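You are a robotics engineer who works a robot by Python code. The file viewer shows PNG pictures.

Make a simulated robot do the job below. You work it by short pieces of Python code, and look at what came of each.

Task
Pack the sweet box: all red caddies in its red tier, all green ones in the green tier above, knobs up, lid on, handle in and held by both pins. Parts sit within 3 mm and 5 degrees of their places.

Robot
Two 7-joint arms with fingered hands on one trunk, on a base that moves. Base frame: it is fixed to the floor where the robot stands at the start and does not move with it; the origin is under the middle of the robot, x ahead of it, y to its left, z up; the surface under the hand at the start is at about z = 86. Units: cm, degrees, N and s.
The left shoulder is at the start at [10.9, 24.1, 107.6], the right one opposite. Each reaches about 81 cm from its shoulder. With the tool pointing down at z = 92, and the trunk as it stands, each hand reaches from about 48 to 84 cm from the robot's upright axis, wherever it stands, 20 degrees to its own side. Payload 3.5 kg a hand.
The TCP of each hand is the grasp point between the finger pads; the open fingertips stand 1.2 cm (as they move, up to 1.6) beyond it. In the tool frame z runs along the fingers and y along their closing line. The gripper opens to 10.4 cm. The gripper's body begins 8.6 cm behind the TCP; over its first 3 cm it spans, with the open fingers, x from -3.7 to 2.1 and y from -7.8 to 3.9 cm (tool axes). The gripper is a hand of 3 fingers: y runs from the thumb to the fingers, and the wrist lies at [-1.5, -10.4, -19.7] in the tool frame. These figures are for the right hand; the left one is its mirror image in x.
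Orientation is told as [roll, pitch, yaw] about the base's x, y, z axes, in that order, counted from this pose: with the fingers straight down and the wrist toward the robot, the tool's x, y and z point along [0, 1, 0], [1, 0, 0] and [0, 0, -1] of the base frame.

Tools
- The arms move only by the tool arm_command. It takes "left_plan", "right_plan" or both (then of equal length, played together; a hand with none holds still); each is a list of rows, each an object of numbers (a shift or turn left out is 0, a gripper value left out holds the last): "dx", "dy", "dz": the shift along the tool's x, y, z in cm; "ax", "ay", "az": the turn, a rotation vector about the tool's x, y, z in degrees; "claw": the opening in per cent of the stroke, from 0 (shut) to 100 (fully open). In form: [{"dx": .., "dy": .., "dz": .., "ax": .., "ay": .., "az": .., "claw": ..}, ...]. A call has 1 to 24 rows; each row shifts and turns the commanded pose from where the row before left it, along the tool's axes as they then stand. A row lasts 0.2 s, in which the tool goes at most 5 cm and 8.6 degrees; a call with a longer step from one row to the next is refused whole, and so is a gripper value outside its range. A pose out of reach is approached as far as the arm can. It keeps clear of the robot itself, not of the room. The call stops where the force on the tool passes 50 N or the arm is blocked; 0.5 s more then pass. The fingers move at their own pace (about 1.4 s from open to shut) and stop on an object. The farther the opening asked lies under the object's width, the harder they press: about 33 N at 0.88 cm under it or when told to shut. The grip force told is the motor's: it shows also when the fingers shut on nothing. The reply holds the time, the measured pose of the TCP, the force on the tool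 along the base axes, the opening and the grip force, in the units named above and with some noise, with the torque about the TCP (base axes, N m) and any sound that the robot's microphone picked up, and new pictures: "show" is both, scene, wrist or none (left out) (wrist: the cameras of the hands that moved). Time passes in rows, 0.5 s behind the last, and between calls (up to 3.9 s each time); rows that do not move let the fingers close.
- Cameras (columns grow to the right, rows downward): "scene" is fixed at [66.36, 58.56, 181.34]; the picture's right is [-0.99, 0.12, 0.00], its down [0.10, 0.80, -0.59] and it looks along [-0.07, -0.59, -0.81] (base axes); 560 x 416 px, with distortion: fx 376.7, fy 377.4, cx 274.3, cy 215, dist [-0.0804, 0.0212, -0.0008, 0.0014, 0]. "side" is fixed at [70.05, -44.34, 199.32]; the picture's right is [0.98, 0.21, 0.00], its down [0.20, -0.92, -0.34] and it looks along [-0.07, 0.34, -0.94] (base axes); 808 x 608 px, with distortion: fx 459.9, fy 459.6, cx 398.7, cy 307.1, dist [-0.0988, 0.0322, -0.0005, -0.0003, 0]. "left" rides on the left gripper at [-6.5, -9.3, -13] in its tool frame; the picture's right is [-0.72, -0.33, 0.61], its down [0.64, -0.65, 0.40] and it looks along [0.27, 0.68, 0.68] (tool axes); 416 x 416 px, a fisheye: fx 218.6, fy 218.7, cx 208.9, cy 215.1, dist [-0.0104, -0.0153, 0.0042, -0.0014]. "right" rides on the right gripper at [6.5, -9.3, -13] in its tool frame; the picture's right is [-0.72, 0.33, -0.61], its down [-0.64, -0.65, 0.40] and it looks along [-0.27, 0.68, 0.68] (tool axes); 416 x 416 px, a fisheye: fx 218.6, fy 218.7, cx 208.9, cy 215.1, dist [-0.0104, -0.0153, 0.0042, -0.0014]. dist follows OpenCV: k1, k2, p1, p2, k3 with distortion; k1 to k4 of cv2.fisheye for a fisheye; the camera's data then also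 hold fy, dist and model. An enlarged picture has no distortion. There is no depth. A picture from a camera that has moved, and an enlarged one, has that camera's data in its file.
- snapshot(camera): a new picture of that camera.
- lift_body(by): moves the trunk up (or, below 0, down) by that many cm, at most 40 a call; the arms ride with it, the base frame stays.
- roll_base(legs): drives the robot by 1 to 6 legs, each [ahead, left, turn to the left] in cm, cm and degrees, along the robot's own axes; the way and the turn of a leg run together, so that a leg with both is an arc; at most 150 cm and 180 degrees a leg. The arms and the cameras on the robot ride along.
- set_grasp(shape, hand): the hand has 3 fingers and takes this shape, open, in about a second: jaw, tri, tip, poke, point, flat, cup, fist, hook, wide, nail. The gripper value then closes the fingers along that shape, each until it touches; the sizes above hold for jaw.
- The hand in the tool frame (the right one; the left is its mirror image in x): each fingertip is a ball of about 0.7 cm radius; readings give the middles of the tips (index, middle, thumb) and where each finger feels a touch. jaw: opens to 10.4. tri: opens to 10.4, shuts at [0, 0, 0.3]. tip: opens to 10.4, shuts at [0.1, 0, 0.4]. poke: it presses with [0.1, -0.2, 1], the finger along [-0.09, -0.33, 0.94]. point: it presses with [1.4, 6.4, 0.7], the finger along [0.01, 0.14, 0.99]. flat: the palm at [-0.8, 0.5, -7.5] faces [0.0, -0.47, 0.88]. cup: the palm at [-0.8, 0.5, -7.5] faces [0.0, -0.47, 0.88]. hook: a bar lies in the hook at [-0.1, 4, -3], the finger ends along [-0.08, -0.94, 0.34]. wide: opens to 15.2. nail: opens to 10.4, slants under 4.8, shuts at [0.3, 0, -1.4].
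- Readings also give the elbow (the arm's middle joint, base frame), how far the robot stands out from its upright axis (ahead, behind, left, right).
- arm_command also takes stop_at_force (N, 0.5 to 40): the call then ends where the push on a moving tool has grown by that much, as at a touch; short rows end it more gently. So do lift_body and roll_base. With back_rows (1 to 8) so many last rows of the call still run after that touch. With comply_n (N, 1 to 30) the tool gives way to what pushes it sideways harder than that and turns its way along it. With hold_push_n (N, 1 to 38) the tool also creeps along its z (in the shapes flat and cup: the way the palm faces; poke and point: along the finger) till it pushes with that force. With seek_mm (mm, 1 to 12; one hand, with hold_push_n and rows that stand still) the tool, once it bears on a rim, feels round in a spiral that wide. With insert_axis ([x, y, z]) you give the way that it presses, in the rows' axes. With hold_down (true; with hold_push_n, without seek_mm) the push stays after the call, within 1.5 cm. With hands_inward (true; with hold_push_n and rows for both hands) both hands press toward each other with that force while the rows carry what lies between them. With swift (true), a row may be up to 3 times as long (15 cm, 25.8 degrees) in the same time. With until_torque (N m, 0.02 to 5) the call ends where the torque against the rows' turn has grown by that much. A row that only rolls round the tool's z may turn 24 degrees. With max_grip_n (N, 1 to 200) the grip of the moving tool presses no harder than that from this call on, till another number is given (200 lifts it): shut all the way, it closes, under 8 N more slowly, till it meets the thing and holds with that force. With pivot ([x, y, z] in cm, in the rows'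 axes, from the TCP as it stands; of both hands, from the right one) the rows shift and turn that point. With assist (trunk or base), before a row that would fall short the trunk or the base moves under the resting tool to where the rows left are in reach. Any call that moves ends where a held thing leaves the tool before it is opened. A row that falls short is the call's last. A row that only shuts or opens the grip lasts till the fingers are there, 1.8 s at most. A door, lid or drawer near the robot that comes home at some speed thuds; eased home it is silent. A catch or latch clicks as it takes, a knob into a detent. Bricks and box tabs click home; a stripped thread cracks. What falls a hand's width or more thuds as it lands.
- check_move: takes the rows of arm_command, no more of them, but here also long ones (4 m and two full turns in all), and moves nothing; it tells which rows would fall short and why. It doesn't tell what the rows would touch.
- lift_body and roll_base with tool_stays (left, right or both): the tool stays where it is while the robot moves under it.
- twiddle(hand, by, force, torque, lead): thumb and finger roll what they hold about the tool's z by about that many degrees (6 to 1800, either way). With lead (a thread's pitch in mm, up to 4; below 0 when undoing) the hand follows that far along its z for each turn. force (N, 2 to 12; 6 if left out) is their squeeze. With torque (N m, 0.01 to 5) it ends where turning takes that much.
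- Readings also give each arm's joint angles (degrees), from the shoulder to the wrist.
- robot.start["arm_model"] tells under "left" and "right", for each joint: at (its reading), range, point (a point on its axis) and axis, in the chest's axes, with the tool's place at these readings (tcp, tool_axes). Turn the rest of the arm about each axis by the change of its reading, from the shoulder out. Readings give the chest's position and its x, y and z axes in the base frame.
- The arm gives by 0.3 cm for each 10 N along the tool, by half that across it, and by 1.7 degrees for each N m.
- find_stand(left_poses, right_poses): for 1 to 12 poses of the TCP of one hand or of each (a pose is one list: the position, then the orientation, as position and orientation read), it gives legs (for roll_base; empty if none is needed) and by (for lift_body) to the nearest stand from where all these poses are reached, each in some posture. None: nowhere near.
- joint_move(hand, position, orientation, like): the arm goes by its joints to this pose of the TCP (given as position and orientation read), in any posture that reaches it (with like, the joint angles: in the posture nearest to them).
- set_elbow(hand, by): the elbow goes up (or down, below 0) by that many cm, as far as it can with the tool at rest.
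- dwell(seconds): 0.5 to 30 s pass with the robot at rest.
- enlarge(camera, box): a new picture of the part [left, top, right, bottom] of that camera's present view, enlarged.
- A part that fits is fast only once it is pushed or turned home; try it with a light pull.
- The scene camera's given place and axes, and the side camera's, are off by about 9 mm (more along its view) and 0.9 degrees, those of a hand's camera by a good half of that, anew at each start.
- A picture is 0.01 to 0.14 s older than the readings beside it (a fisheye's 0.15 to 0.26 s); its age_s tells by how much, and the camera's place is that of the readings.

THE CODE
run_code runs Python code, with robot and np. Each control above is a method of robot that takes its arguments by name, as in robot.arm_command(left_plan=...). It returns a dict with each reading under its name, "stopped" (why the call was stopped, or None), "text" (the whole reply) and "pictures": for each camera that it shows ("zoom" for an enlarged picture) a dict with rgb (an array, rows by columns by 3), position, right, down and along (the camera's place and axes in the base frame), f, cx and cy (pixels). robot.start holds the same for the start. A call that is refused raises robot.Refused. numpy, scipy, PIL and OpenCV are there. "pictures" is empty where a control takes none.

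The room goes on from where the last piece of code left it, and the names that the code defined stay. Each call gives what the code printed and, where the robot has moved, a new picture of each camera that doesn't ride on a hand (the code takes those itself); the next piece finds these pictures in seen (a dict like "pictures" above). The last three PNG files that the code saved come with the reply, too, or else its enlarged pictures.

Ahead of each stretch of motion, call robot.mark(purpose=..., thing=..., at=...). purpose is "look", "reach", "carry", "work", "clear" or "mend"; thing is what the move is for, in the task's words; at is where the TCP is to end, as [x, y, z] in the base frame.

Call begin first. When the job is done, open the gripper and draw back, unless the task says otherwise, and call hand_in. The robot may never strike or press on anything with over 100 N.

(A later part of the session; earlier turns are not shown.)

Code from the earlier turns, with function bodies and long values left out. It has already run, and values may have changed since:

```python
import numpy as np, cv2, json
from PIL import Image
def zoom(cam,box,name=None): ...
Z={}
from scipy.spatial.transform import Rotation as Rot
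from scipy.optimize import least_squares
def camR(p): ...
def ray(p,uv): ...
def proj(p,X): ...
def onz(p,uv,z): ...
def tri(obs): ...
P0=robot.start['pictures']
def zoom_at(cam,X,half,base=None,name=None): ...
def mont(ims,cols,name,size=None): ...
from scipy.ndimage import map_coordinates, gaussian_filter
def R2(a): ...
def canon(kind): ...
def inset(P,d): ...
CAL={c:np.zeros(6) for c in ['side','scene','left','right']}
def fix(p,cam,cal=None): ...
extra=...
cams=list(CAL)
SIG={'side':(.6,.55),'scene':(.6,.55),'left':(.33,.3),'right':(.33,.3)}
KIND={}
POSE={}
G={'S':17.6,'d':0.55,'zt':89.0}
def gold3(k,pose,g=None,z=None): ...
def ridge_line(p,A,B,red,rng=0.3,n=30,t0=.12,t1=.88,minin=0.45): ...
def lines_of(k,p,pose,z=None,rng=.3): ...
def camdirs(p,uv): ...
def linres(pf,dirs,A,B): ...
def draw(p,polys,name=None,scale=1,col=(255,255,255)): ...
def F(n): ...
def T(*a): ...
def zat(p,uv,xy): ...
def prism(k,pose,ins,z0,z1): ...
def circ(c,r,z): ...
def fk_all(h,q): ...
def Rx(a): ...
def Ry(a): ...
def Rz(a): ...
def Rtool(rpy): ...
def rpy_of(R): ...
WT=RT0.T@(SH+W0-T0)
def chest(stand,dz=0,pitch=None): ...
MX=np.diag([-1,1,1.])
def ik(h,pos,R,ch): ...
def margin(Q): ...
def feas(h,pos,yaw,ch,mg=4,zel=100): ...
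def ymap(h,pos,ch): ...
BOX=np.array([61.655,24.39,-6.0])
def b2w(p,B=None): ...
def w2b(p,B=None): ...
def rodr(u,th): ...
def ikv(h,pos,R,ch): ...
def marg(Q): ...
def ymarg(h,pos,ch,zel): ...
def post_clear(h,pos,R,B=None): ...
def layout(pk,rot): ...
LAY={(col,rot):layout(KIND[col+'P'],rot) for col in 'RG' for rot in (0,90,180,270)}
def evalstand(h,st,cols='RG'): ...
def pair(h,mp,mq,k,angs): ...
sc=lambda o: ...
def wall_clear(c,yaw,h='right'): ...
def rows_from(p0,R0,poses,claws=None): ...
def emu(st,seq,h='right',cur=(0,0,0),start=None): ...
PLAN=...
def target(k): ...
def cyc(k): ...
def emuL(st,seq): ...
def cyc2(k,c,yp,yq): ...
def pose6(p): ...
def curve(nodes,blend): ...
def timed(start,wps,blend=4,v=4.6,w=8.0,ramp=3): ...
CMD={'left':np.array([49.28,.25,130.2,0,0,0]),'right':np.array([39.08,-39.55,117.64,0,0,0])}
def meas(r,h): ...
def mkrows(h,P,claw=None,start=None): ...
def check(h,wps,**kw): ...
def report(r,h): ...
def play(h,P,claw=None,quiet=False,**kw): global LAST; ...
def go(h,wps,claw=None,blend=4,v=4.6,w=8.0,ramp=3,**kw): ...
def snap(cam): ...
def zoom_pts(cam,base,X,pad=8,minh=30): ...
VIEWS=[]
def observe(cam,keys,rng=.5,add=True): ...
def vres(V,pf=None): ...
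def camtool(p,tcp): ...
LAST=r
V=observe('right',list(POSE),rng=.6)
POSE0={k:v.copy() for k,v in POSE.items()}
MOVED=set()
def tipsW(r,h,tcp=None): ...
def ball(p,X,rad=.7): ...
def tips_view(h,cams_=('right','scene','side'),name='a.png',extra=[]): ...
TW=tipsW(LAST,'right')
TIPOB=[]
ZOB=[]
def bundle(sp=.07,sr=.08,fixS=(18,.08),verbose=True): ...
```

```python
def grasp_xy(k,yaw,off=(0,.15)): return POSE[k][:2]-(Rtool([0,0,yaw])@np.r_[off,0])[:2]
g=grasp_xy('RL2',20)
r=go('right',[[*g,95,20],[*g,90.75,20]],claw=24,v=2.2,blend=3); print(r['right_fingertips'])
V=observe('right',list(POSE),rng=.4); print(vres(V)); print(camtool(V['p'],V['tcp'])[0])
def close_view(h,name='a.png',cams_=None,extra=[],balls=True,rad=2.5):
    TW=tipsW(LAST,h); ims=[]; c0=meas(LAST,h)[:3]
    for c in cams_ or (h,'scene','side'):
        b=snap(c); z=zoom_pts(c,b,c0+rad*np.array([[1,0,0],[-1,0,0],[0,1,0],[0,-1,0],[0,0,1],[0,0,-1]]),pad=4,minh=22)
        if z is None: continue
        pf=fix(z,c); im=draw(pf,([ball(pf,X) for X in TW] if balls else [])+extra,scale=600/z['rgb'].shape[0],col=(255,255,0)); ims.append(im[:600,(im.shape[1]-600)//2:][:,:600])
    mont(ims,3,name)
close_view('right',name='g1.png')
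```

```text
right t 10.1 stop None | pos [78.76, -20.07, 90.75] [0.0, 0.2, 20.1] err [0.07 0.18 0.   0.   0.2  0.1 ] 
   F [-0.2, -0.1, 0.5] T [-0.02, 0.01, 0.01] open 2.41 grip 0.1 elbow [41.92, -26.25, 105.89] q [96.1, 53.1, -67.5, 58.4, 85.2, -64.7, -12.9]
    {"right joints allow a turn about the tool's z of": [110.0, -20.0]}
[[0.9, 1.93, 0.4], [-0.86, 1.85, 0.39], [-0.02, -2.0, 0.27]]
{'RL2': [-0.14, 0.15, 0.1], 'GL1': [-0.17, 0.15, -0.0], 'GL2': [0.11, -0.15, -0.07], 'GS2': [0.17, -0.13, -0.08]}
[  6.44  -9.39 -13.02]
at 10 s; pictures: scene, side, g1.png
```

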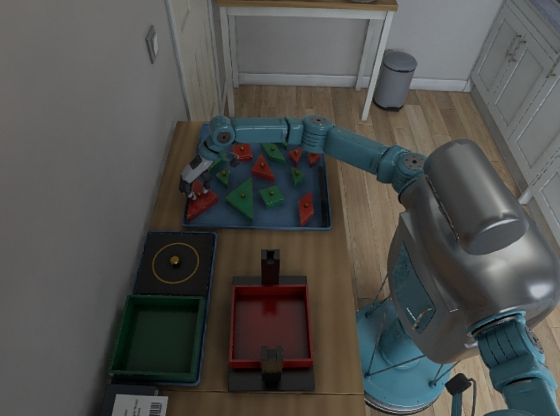

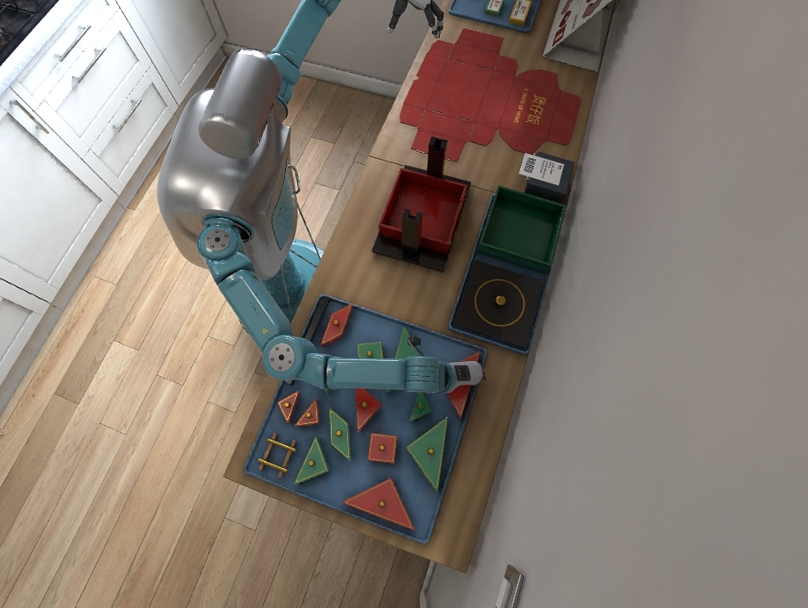

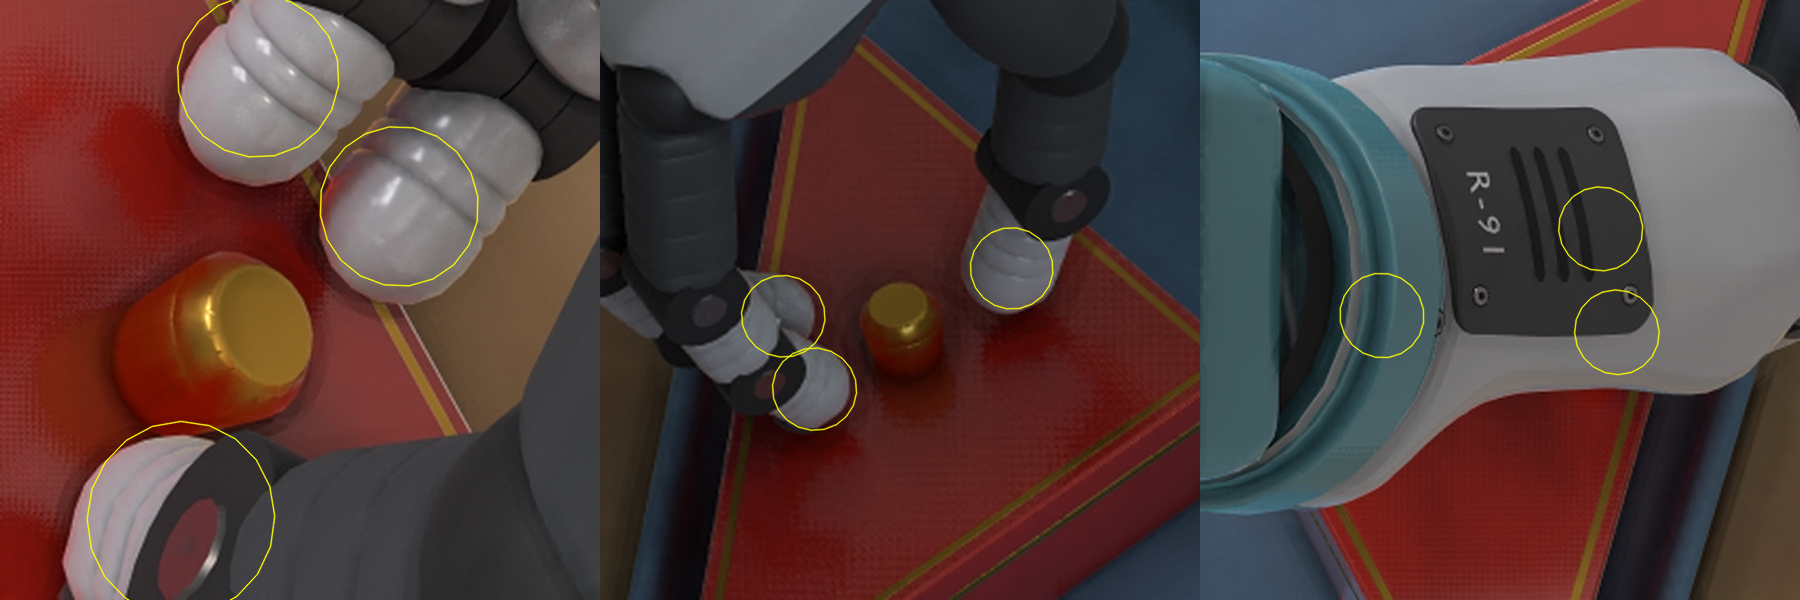

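```python
def mount(h):
    Vs=[V for V in VIEWS if V['cam']==h]; t=np.mean([camtool(V['p'],V['tcp'])[0] for V in Vs],0)
    M=Rot.from_matrix([camR(V['p'])@Rtool(V['tcp'][3:]) for V in Vs]).mean().as_matrix()
    pf=fix(dict(position=t,right=M[0],down=M[1],along=M[2]),h); return pf['position'],camR(pf)
def cam_from_tcp(h,tcp,p):
    t,M=MOUNT[h]; R=Rtool(tcp[3:]); q=dict(p); q['position']=tcp[:3]+R@t; q['right'],q['down'],q['along']=M@R.T; return q
MOUNT={'right':mount('right'),'left':mount('left')}
def locate(V,prior=None):
    h=V['cam']; prior=V['tcp'] if prior is None else prior
    def f(x):
        pf=cam_from_tcp(h,x,V['p']); r=[(x-prior)/[.2,.2,.2,.3,.3,.3]]
        for k,i,d in V['obs']:
            Q=gold3(k,POSE[k]); r.append(linres(pf,d,Q[i],Q[(i+1)%len(Q)])/.012)
        return np.concatenate(r)
    s=least_squares(f,prior,loss='soft_l1'); return s.x,np.sqrt(np.mean(s.fun**2))
print(locate(VIEWS[-1]),CMD['right']); print(locate(VIEWS[-2]))
c=CMD['right'].copy()
P=[c-[0,0,dz,0,0,0] for dz in (.2,.35,.5,.62,.74,.86)]
r=play('right',P,stop_at_force=2); print(r['text'])
V=observe('right',['RL2','GL1','GL2','GS2'],rng=.4); print(locate(V))
```

```text
(array([ 78.87, -20.17,  90.71,  -0.  ,   0.24,  20.12]), np.float64(0.4746973238157487)) [ 78.69 -20.25  90.75   0.     0.    20.  ]
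(array([ 77.65, -20.24, 100.1 ,   0.09,   0.04,  20.08]), np.float64(0.5015428601411788))
right t 11.6 stop stopped in row 5 (right hand): the force on the tool changed by as much as was asked; the commanded pose now lies on the row's line, as far along as the tool got | pos [78.7, -20.12, 90.46] [0.1, 0.2, 20.1] err [0.01 0.13 0.57 0.1  0.2  0.1 ] 
   F [-0.2, -0.4, 0.3] T [0.0, -0.01, -0.02] open 2.5 grip 0.1 elbow [41.87, -26.27, 105.87] q [95.6, 53.1, -67.4, 58.4, 85.2, -64.4, -13.1]
    {"right joints allow a turn about the tool's z of": [110.0, -20.0], 'stopped in row 5 (right hand)': "the force on the tool changed by as much as was asked; the commanded pose now lies on the row's line, as far along as the tool got"}
clock: 11.6
left_position: [51.36, 58.55, 118.06]
left_orientation: [-0.1, 0.0, 5.1]
left_force: [0.1, -0.5, -0.6]
left_ft_torque: [0.0, 0.0, 0.0]
left_opening: 10.34
left_grip_force: 0.1
left_shape: jaw
left_fingertips: [[-0.59, 5.69, 0.3], [1.09, 5.85, 0.35], [-0.03, -5.93, 0.17]]
left_joint angles: [143.3, 65.8, -77.7, 97.2, 92.6, -103.9, 31.8]
left_elbow: [24.52, 69.5, 117.61]
right_position: [78.7, -20.12, 90.46]
right_orientation: [0.1, 0.2, 20.1]
right_force: [-0.2, -0.4, 0.3]
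right_ft_torque: [0.0, -0.01, -0.02]
right_opening: 2.5
right_grip_force: 0.1
right_shape: tri
right_fingertips: [[0.9, 1.93, 0.4], [-0.86, 1.85, 0.39], [0.01, -2.12, 0.2]]
right_joint angles: [95.6, 53.1, -67.4, 58.4, 85.2, -64.4, -13.1]
right_elbow: [41.87, -26.27, 105.87]
right joints allow a turn about the tool's z of: [110.0, -20.0]
trunk travel left (down, up): [-17.6, 57.8]
robot x, y, heading: [7.3, 17.49, 5.0]
stands out: [74.2, 24.0, 57.1, 54.3]
chest position: [15.7, 18.31, 108.17]
chest axes: [[0.9652, 0.0845, -0.2474], [-0.0872, 0.9962, 0.0], [0.2464, 0.0216, 0.9689]]
stopped in row 5 (right hand): the force on the tool changed by as much as was asked; the commanded pose now lies on the row's line, as far along as the tool got
(array([ 78.86, -20.22,  90.38,   0.02,   0.24,  20.11]), np.float64(0.420818611904015))
at 12 s; pictures: scene, side, 217_zoom.png, 218_zoom.png, 219_zoom.png
```

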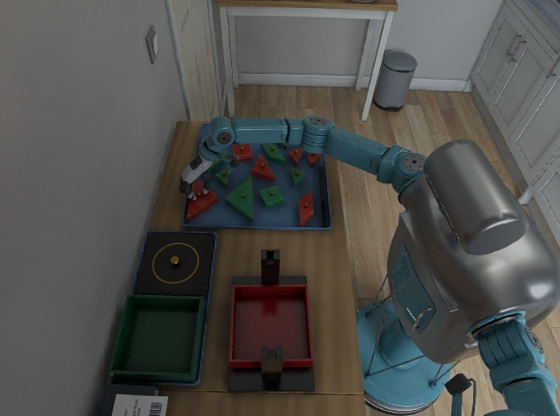

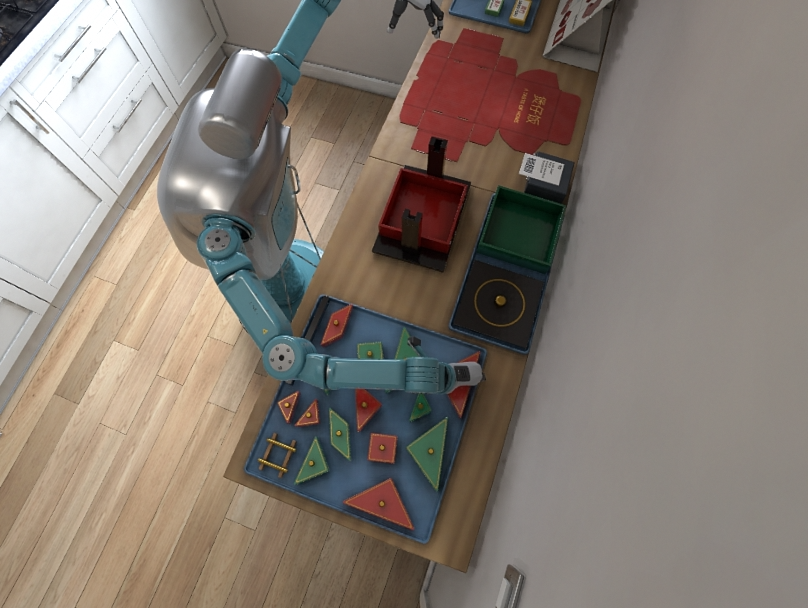

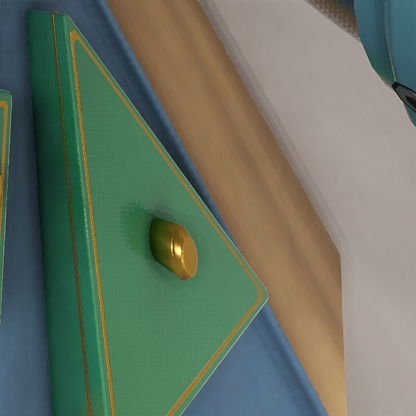

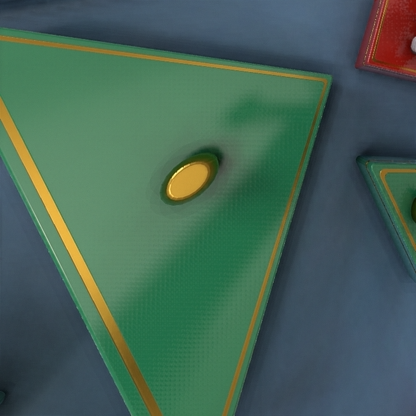

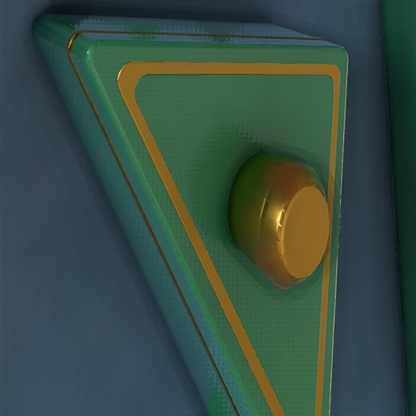

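```python
def Z0(n=1,claw=None):
    return [dict(**({} if claw is None else {'claw':claw})) or dict(dx=0) for _ in range(n)]
def grip(h,claw,**kw):
    global LAST
    r=robot.arm_command(**{h+'_plan':[dict(claw=claw)]},**kw); LAST=r; report(r,h); print('   tips',r[h+'_fingertips']); return r
CMD['right']=np.array([78.69,-20.25,90.42,0,0,20.])
r=grip('right',0,max_grip_n=10)
close_view('right',name='g2.png')
def piece_in_cam(k,h,T0_,rng=.5,zs=None):
    """fit the 6-dof pose of piece k (top centre) in the tool frame from the hand camera. T0_=(t,R) guess in the tool frame"""
    b=snap(h); L=inset(canon(KIND[k])*G['S'],G['d']); L=np.c_[L,np.zeros(len(L))]
    tcp=meas(LAST,h); Rt=Rtool(tcp[3:]); t,R=T0_
    Wd=lambda t,R:(L@R.T+t)@Rt.T+tcp[:3]
    z=zoom_pts(h,b,Wd(t,R),pad=12); pf=cam_from_tcp(h,tcp,z)
    for rg in (rng,.2):
        Q=Wd(t,R); ob=[]
        for i in range(len(Q)):
            l=ridge_line(pf,Q[i],Q[(i+1)%len(Q)],k[0]=='R',rg,n=50,t0=.06,t1=.94,minin=.16)
            if l is not None: ob.append((i,camdirs(pf,l)))
        t0,R0=T0_
        def f(x):
            Q=Wd(t0+x[:3],Rot.from_rotvec(np.radians(x[3:])).as_matrix()@R0)
            return np.concatenate([linres(pf,d,Q[i],Q[(i+1)%len(Q)])/.008 for i,d in ob]+[x/[.4,.4,.15,1.5,1.5,6]])
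        s=least_squares(f,np.zeros(6)); t=t0+s.x[:3]; R=Rot.from_rotvec(np.radians(s.x[3:])).as_matrix()@R0
    sd=np.sqrt(np.diag(np.linalg.inv(s.jac.T@s.jac)))
    print('  in-hand',k,'edges',[i for i,d in ob],'t',t,'change',s.x,'sd',sd,'rms',np.sqrt(np.mean(s.fun**2)).round(2))
    return (t,R),draw(pf,[Wd(t,R)],scale=1.5)
def rel_guess(k,tcp):
    Rt=Rtool(tcp[3:]); return Rt.T@(np.r_[POSE[k][:2],G['zt']]-tcp[:3]),Rt.T@Rz(POSE[k][2])
V=observe('right',['GL1','GL2','GS2'],rng=.4,add=False); tv=locate(V)[0]; print(tv)
HELD,im=piece_in_cam('RL2','right',rel_guess('RL2',tv)); Image.fromarray(im).save('h.png')
```

```text
right t 12.3 stop None | pos [78.68, -20.13, 90.47] [0.1, 0.3, 20.1] err [-0.01  0.12  0.05  0.1   0.3   0.1 ] 
   F [-1.5, 0.9, 0.4] T [0.04, 0.0, 0.0] open 0.96 grip 0.0 elbow [41.87, -26.27, 105.87] q [95.6, 53.1, -67.4, 58.4, 85.2, -64.4, -13.1]
    {'left_mean force': [-0.17, -0.08, -0.13], 'right_mean force': [0.12, 0.01, 0.59], 'right_touch': [None, None, [0.26, -1.37, 0.92]], "right joints allow a turn about the tool's z of": [110.0, -20.0]}
   tips [[0.89, 1.12, 0.4], [-0.82, 0.92, 0.33], [-0.04, -1.42, 0.36]]
[ 78.84 -20.22  90.38  -0.     0.25  20.12]
  in-hand RL2 edges [0, 1, 2] t [0.02 0.02 1.33] change [ 0.    0.01  0.03 -0.39 -0.28  0.04] sd [0.01 0.02 0.03 0.25 0.17 0.08] rms 0.12
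at 12 s; pictures: scene, side, g2.png, h.png
```

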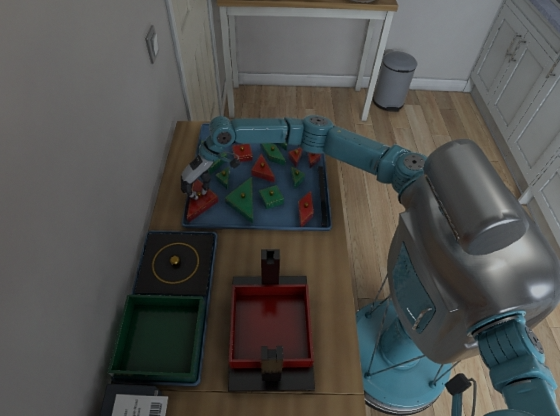

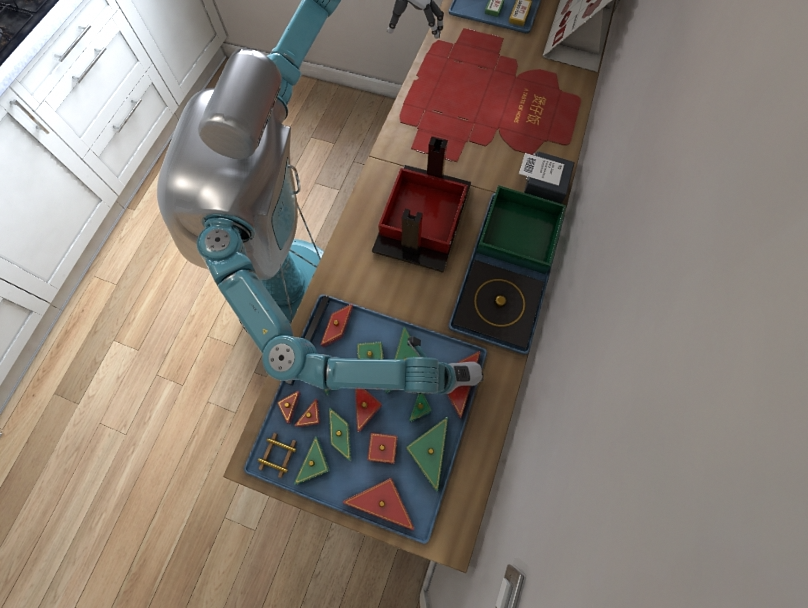

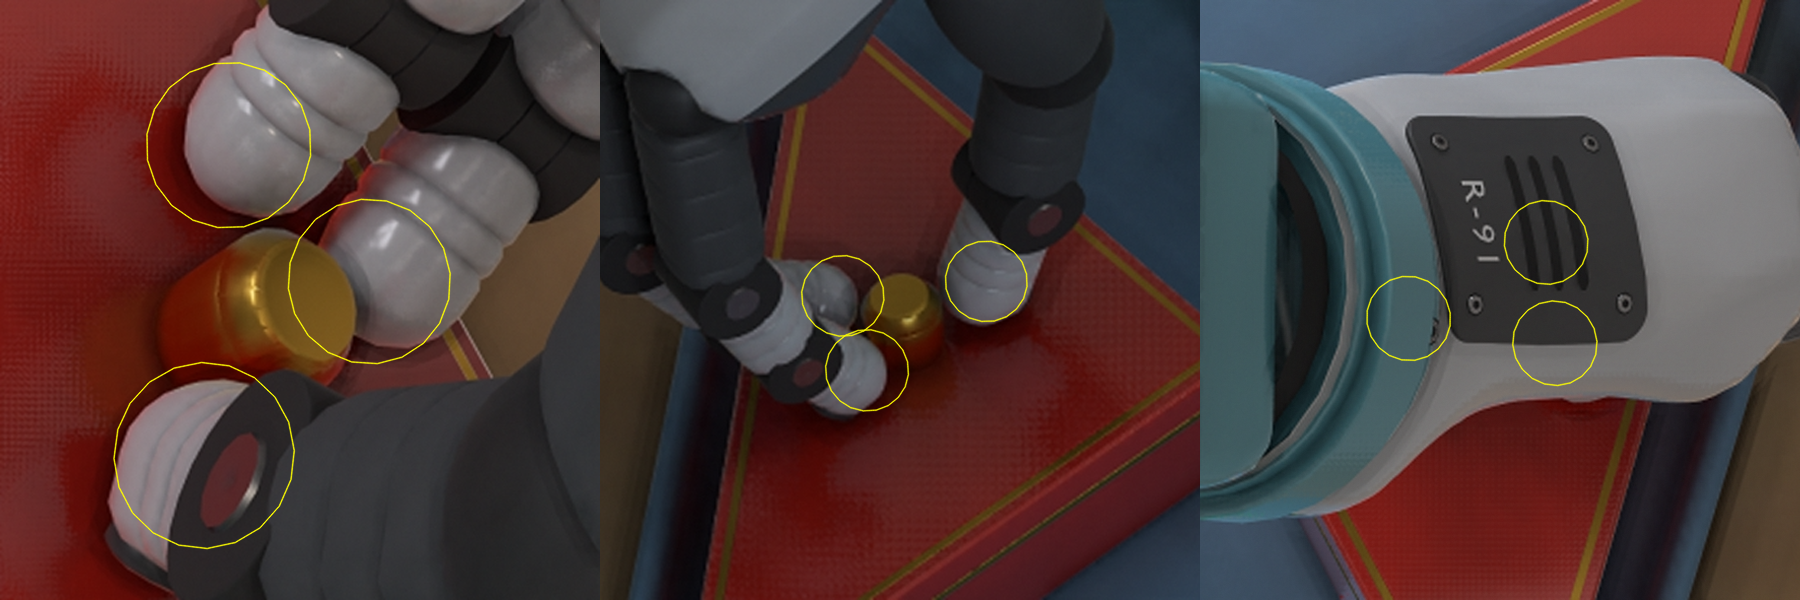

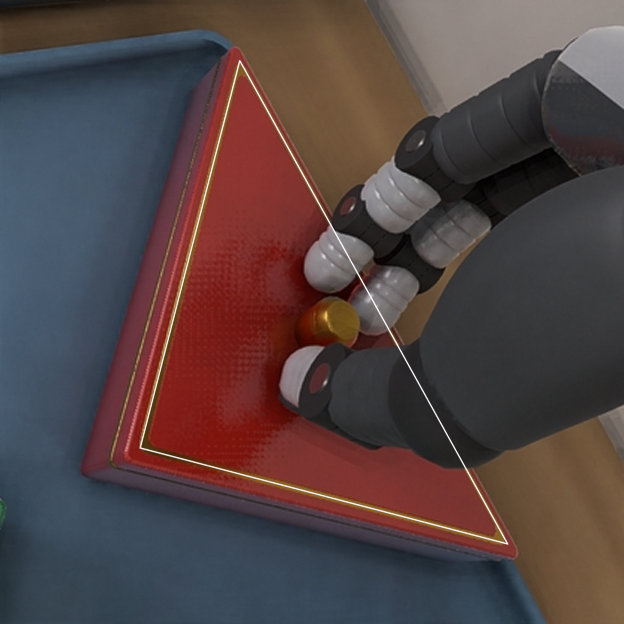

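```python
r=robot.dwell(seconds=.5); LAST=r; report(r,'right'); print(r['right_fingertips'])
close_view('right',name='g2.png')
HELD,im=piece_in_cam('RL2','right',rel_guess('RL2',tv)); Image.fromarray(im).save('h.png')
```

```text
right t 12.8 stop None | pos [78.69, -20.13, 90.45] [0.0, 0.3, 20.1] err [0.   0.12 0.03 0.   0.3  0.1 ] 
   F [-0.2, -0.1, -0.3] T [0.02, -0.03, -0.02] open 0.58 grip 7.2 elbow [41.87, -26.27, 105.87] q [95.6, 53.1, -67.4, 58.4, 85.2, -64.4, -13.1]
    {'left_mean force': [-0.21, -0.32, 0.28], 'right_mean force': [0.56, -0.02, 1.26], 'right_touch': [[0.59, 0.7, 0.58], [-0.42, 0.42, 0.33], [0.11, -0.69, 0.27]]}
[[0.87, 0.99, 0.38], [-0.93, 0.53, 0.28], [0.01, -1.35, 0.33]]
  in-hand RL2 edges [0, 1, 2] t [ 0.05 -0.09  1.41] change [ 0.03 -0.09  0.12 -0.29 -0.26  0.06] sd [0.01 0.02 0.03 0.26 0.17 0.08] rms 0.26
at 13 s; pictures: scene, side, g2.png, h.png
```

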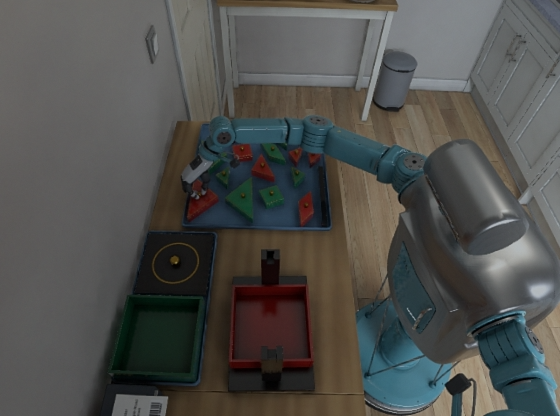

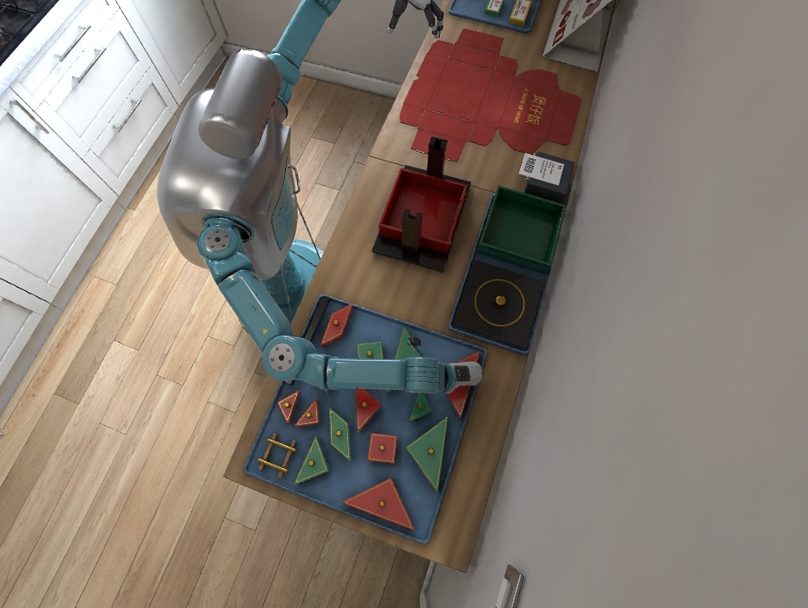

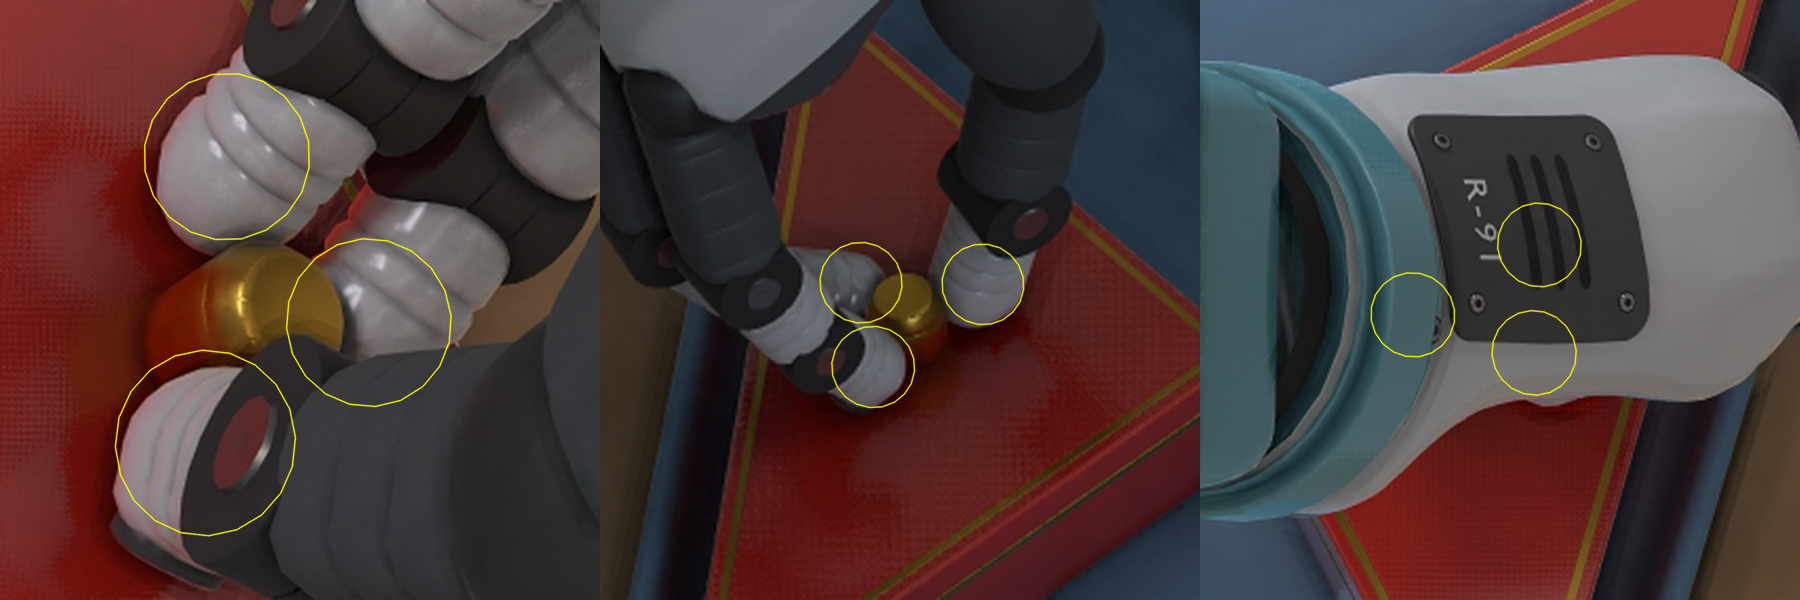

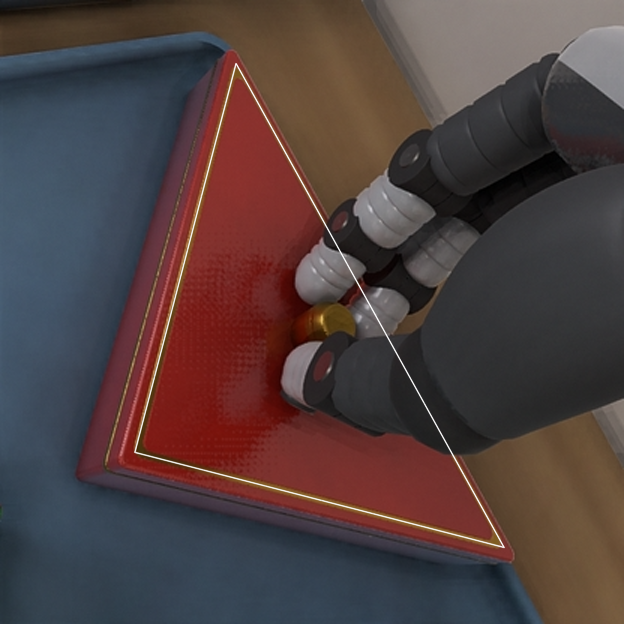

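```python
def step_line(p,A,B,rng=.15,n=30,t0=.06,t1=.94,minin=.35,nrm=None,thr=4,pol=None):
    im=gaussian_filter(p['rgb'].astype(float),(0.7,0.7,0)); H,W=im.shape[:2]; e=B-A; pts=[]
    if nrm is None: nrm=np.array([-e[1],e[0],0.]); nrm/=np.linalg.norm(nrm)
    ss=np.arange(-rng-.06,rng+.0601,.005)
    for t in np.linspace(t0,t1,n):
        X=A+t*e+ss[:,None]*nrm
        if np.any((X-p['position'])@p['along']<1): continue
        uv=proj(p,X)
        if uv.min()<1 or uv[:,0].max()>W-2 or uv[:,1].max()>H-2: continue
        v=np.stack([map_coordinates(im[...,c],[uv[:,1],uv[:,0]],order=1) for c in range(3)],1); v=gaussian_filter(v,(3,0))
        dv=v[20:]-v[:-20]; g=np.linalg.norm(dv,axis=1) if pol is None else dv@np.array(pol,float)
        i=np.argmax(g)
        if g[i]<thr or i==0 or i==len(g)-1: continue
        pts.append((t,ss[i+10]))
    if len(pts)<n*minin: return None
    pts=np.array(pts); best=None
    for i in range(len(pts)):
        for j in range(i+3,len(pts),2):
            m=(pts[j,1]-pts[i,1])/(pts[j,0]-pts[i,0]); inl=np.abs(pts[:,1]-pts[i,1]-m*(pts[:,0]-pts[i,0]))<.025
            if best is None or inl.sum()>best.sum(): best=inl
    if best is None or best.sum()<n*minin: return None
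    c=np.polyfit(pts[best,0],pts[best,1],1); ts=np.percentile(pts[best,0],[10,90])
    return proj(p,[A+t*e+np.polyval(c,t)*nrm for t in ts])
def sq(B,half,z): return b2w([[-half,-half,z],[half,-half,z],[half,half,z],[-half,half,z]],B)
def fit_tier(pics,x0,rngs=(.25,.12),pri=(.5,.5,1,.5,.3,.3),verbose=True,minin=.35):
    x=np.array(x0,float)
    for rg in rngs:
        ob=[]
        for n,pf in enumerate(pics):
            for j in (4,5):
                Q=sq(x[:3],x[j],x[3])
                for i in range(4):
                    l=step_line(pf,Q[i],Q[(i+1)%4],rg,minin=minin)
                    if l is not None: ob.append((n,j,i,camdirs(pf,l)))
        def res(x): return [linres(pics[n],d,*sq(x[:3],x[j],x[3])[[i,(i+1)%4]]) for n,j,i,d in ob]
        s=least_squares(lambda y:np.concatenate([np.concatenate(res(y))/.02,(y-x0)/pri]),x,loss='cauchy'); x=s.x
    if verbose: print('tier',np.round(x,3).tolist(),[(n,j,i,round(float(r.mean()),2)) for (n,j,i,d),r in zip(ob,res(x))])
    return x
cs=[tri([(F('s_posts'),a),(F('c_posts'),b)])[0] for k,(a,b) in extra.items()]; print(np.array(cs))
c0=np.mean(cs[2:],0)
Z['s_red2']=zoom_pts('side',P0['side'],sq(BOX,9.7,92.7),pad=4); Z['c_red2']=zoom_pts('scene',P0['scene'],sq(BOX,9.7,92.7),pad=3)
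TR=fit_tier([F('s_red2'),F('c_red2'),F('s_posts'),F('c_red')],[c0[0],c0[1],-6,c0[2],9.66,9.05])
mont([draw(F(n),[sq(TR[:3],TR[4],TR[3]),sq(TR[:3],TR[5],TR[3]),sq(TR[:3],TR[5],TR[3]-4.8)],scale=s_) for n,s_ in [('s_red2',1.2),('c_red2',1.7)]],2,'h.png')
```

```text
[[ 60.81  37.28 104.83]
 [ 58.1   11.99 104.9 ]
 [ 52.97  35.06  92.52]
 [ 72.24  33.    92.87]
 [ 70.17  13.8   92.78]
 [ 50.89  15.82  92.48]]
tier [61.546, 24.408, -6.094, 92.646, 9.745, 9.103] [(0, 4, 0, 0.03), (0, 4, 1, 0.07), (0, 4, 2, 0.0), (0, 4, 3, -0.04), (0, 5, 0, -0.02), (0, 5, 1, -0.02), (0, 5, 2, -0.04), (0, 5, 3, 0.01), (1, 4, 0, 0.0), (1, 4, 1, -0.03), (1, 4, 2, -0.04), (1, 4, 3, 0.0), (1, 5, 0, 0.08), (1, 5, 1, 0.02), (1, 5, 2, 0.04), (1, 5, 3, 0.01), (2, 4, 0, 0.02), (2, 4, 1, 0.1), (2, 4, 2, 0.02), (2, 4, 3, -0.03), (2, 5, 0, -0.03), (2, 5, 1, -0.03), (2, 5, 2, -0.03), (2, 5, 3, 0.02), (3, 4, 0, 0.01), (3, 4, 1, -0.02), (3, 4, 2, -0.04), (3, 4, 3, -0.02), (3, 5, 0, 0.07), (3, 5, 1, 0.03), (3, 5, 2, 0.04), (3, 5, 3, -0.01)]
at 13 s; pictures: h.png
```

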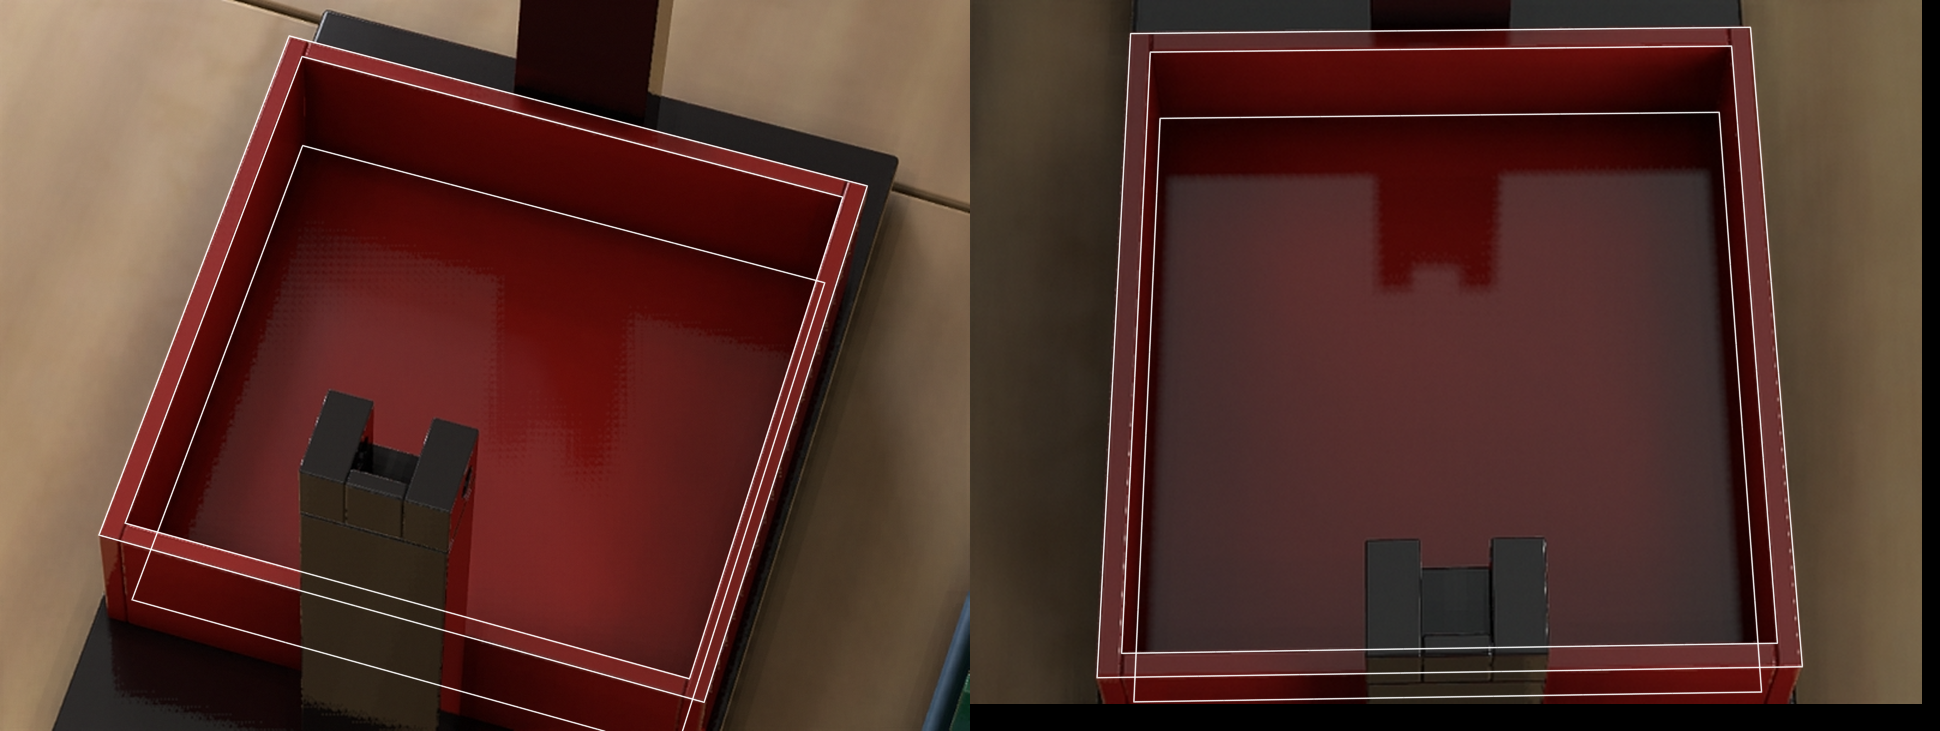

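```python
BOX=TR[:3].copy(); ZFLOOR={'R':88.0}
INS=.12
def body_pts(k):
    Q=inset(canon(KIND[k])*G['S'],INS); E=np.concatenate([np.linspace(Q[i],Q[(i+1)%len(Q)],14) for i in range(len(Q))])
    return np.r_[np.c_[E,np.zeros(len(E))],np.c_[E,np.full(len(E),-2.5)]]
def post_d(X):
    c=w2b(X); return np.linalg.norm(np.c_[np.maximum(abs(c[:,0])-2.2,0),np.maximum(abs(abs(c[:,1])-11.43)-1.35,0),np.maximum(c[:,2]-105,0)],axis=1)
def dense(start,P,n=4):
    A=np.vstack([start,P]); return np.concatenate([np.linspace(A[i],A[i+1],n,endpoint=False) for i in range(len(P))]+[A[-1:]])
def path_clear(h,P,k=None,held=None,start=None):
    D=dense(CMD[h] if start is None else start,P); a=[];b=[]
    for p in D:
        R=Rtool(p[3:]); a.append(post_clear(h,p[:3],R))
        if k: b.append(post_d((body_pts(k)@held[1].T+held[0])@R.T+p[:3]).min())
    return round(min(a),2),(round(min(b),2) if k else None)
def tcp_for(held,pos,yaw,tilt_gain=None):
    """tool pose that puts the held piece level at pos (top centre) with this yaw"""
    R=Rz(yaw)@held[1].T; e=rpy_of(R); m=np.hypot(e[0],e[1])
    e[:2]*= (max(0,m-.3)/max(m,1e-6)) if tilt_gain is None else tilt_gain
    R=Rtool(e); return np.r_[np.array(pos)-R@held[0],e]
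def unwrap_to(p,yaw):
    p=p.copy(); p[5]+=360*np.round((yaw-p[5])/360); return p
def slot(k,off=(0,0),z=0):
    rot,n,_=PLAN[k]; c,a,yp,yq=target0(k); return b2w(np.r_[c*G['S']/18+off,ZFLOOR[k[0]]+2.5+z])[0],a+BOX[2],yq
def target0(k):
    rot,n,yp=PLAN[k]; c,angs=LAY[k[0],rot][n]
    ds=[(a+BOX[2]-POSE0[k][2]+180)%360-180 for a in angs]; i=int(np.argmin([abs(d-25) for d in ds]))
    return c,angs[i],yp,yp+ds[i]
def arm_clear(r,h):
    t=meas(r,h); W=t[:3]+Rtool(t[3:])@(WT if h=='right' else MX@WT); E=np.array(r[h+'_elbow'])
    return W,E
k='RL2'; pos,yaw,yq=slot(k,(-.3,0),z=5.6); H=unwrap_to(tcp_for(HELD,pos,yaw),yq); print(H)
c=CMD['right']
wps=[[c[0],c[1],98,20],[73,-2,111.5,20],[H[0]+.5,H[1]-1,112.5,H[5]],H]
P=timed(c,wps,blend=6); print(len(P),path_clear('right',P,k,HELD)); print(check('right',wps,blend=6))
if min(path_clear('right',P,k,HELD))>.8:
    robot.mark(purpose='carry',thing='large red caddy',at=[float(x) for x in H[:3]-[0,0,5.6]])
    MOVED.add(k); r=play('right',P); print(arm_clear(r,'right'))
    HELD2,im=piece_in_cam(k,'right',HELD); Image.fromarray(im).save('h.png')
    Image.fromarray(draw(fix(snap('right'),'right'),[sq(BOX,9.73,92.65),sq(BOX,9.11,92.65)],scale=2)).save('a.png')
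```

```text
[67.34 23.79 97.51  0.13  0.27 21.14]
18 (np.float64(4.21), np.float64(3.4))
every row is in reach
right t 17.0 stop None | pos [67.36, 23.7, 97.53] [0.1, 0.1, 21.4] err [ 0.02 -0.09  0.02 -0.03 -0.17  0.26] 
   F [-0.2, 0.4, -1.6] T [-0.01, -0.01, 0.01] open 0.5 grip 9.9 elbow [49.92, -8.0, 111.43] q [110.4, 14.0, -79.8, 86.3, 64.5, -81.1, 56.2]
    {'right_touch': [[0.76, 0.58, 0.3], [-0.39, 0.37, 0.21], [0.03, -0.57, 0.33]], "right joints allow a turn about the tool's z of": [80.0, -90.0]}
(array([ 58.23,  18.46, 117.27]), array([ 49.92,  -8.  , 111.43]))
  in-hand RL2 edges [0, 1, 2] t [0.04 0.18 1.3 ] change [-0.    0.26 -0.11  1.17 -2.21 -7.12] sd [0.02 0.02 0.03 0.26 0.16 0.08] rms 0.66
at 17 s; pictures: scene, side, h.png, a.png
```

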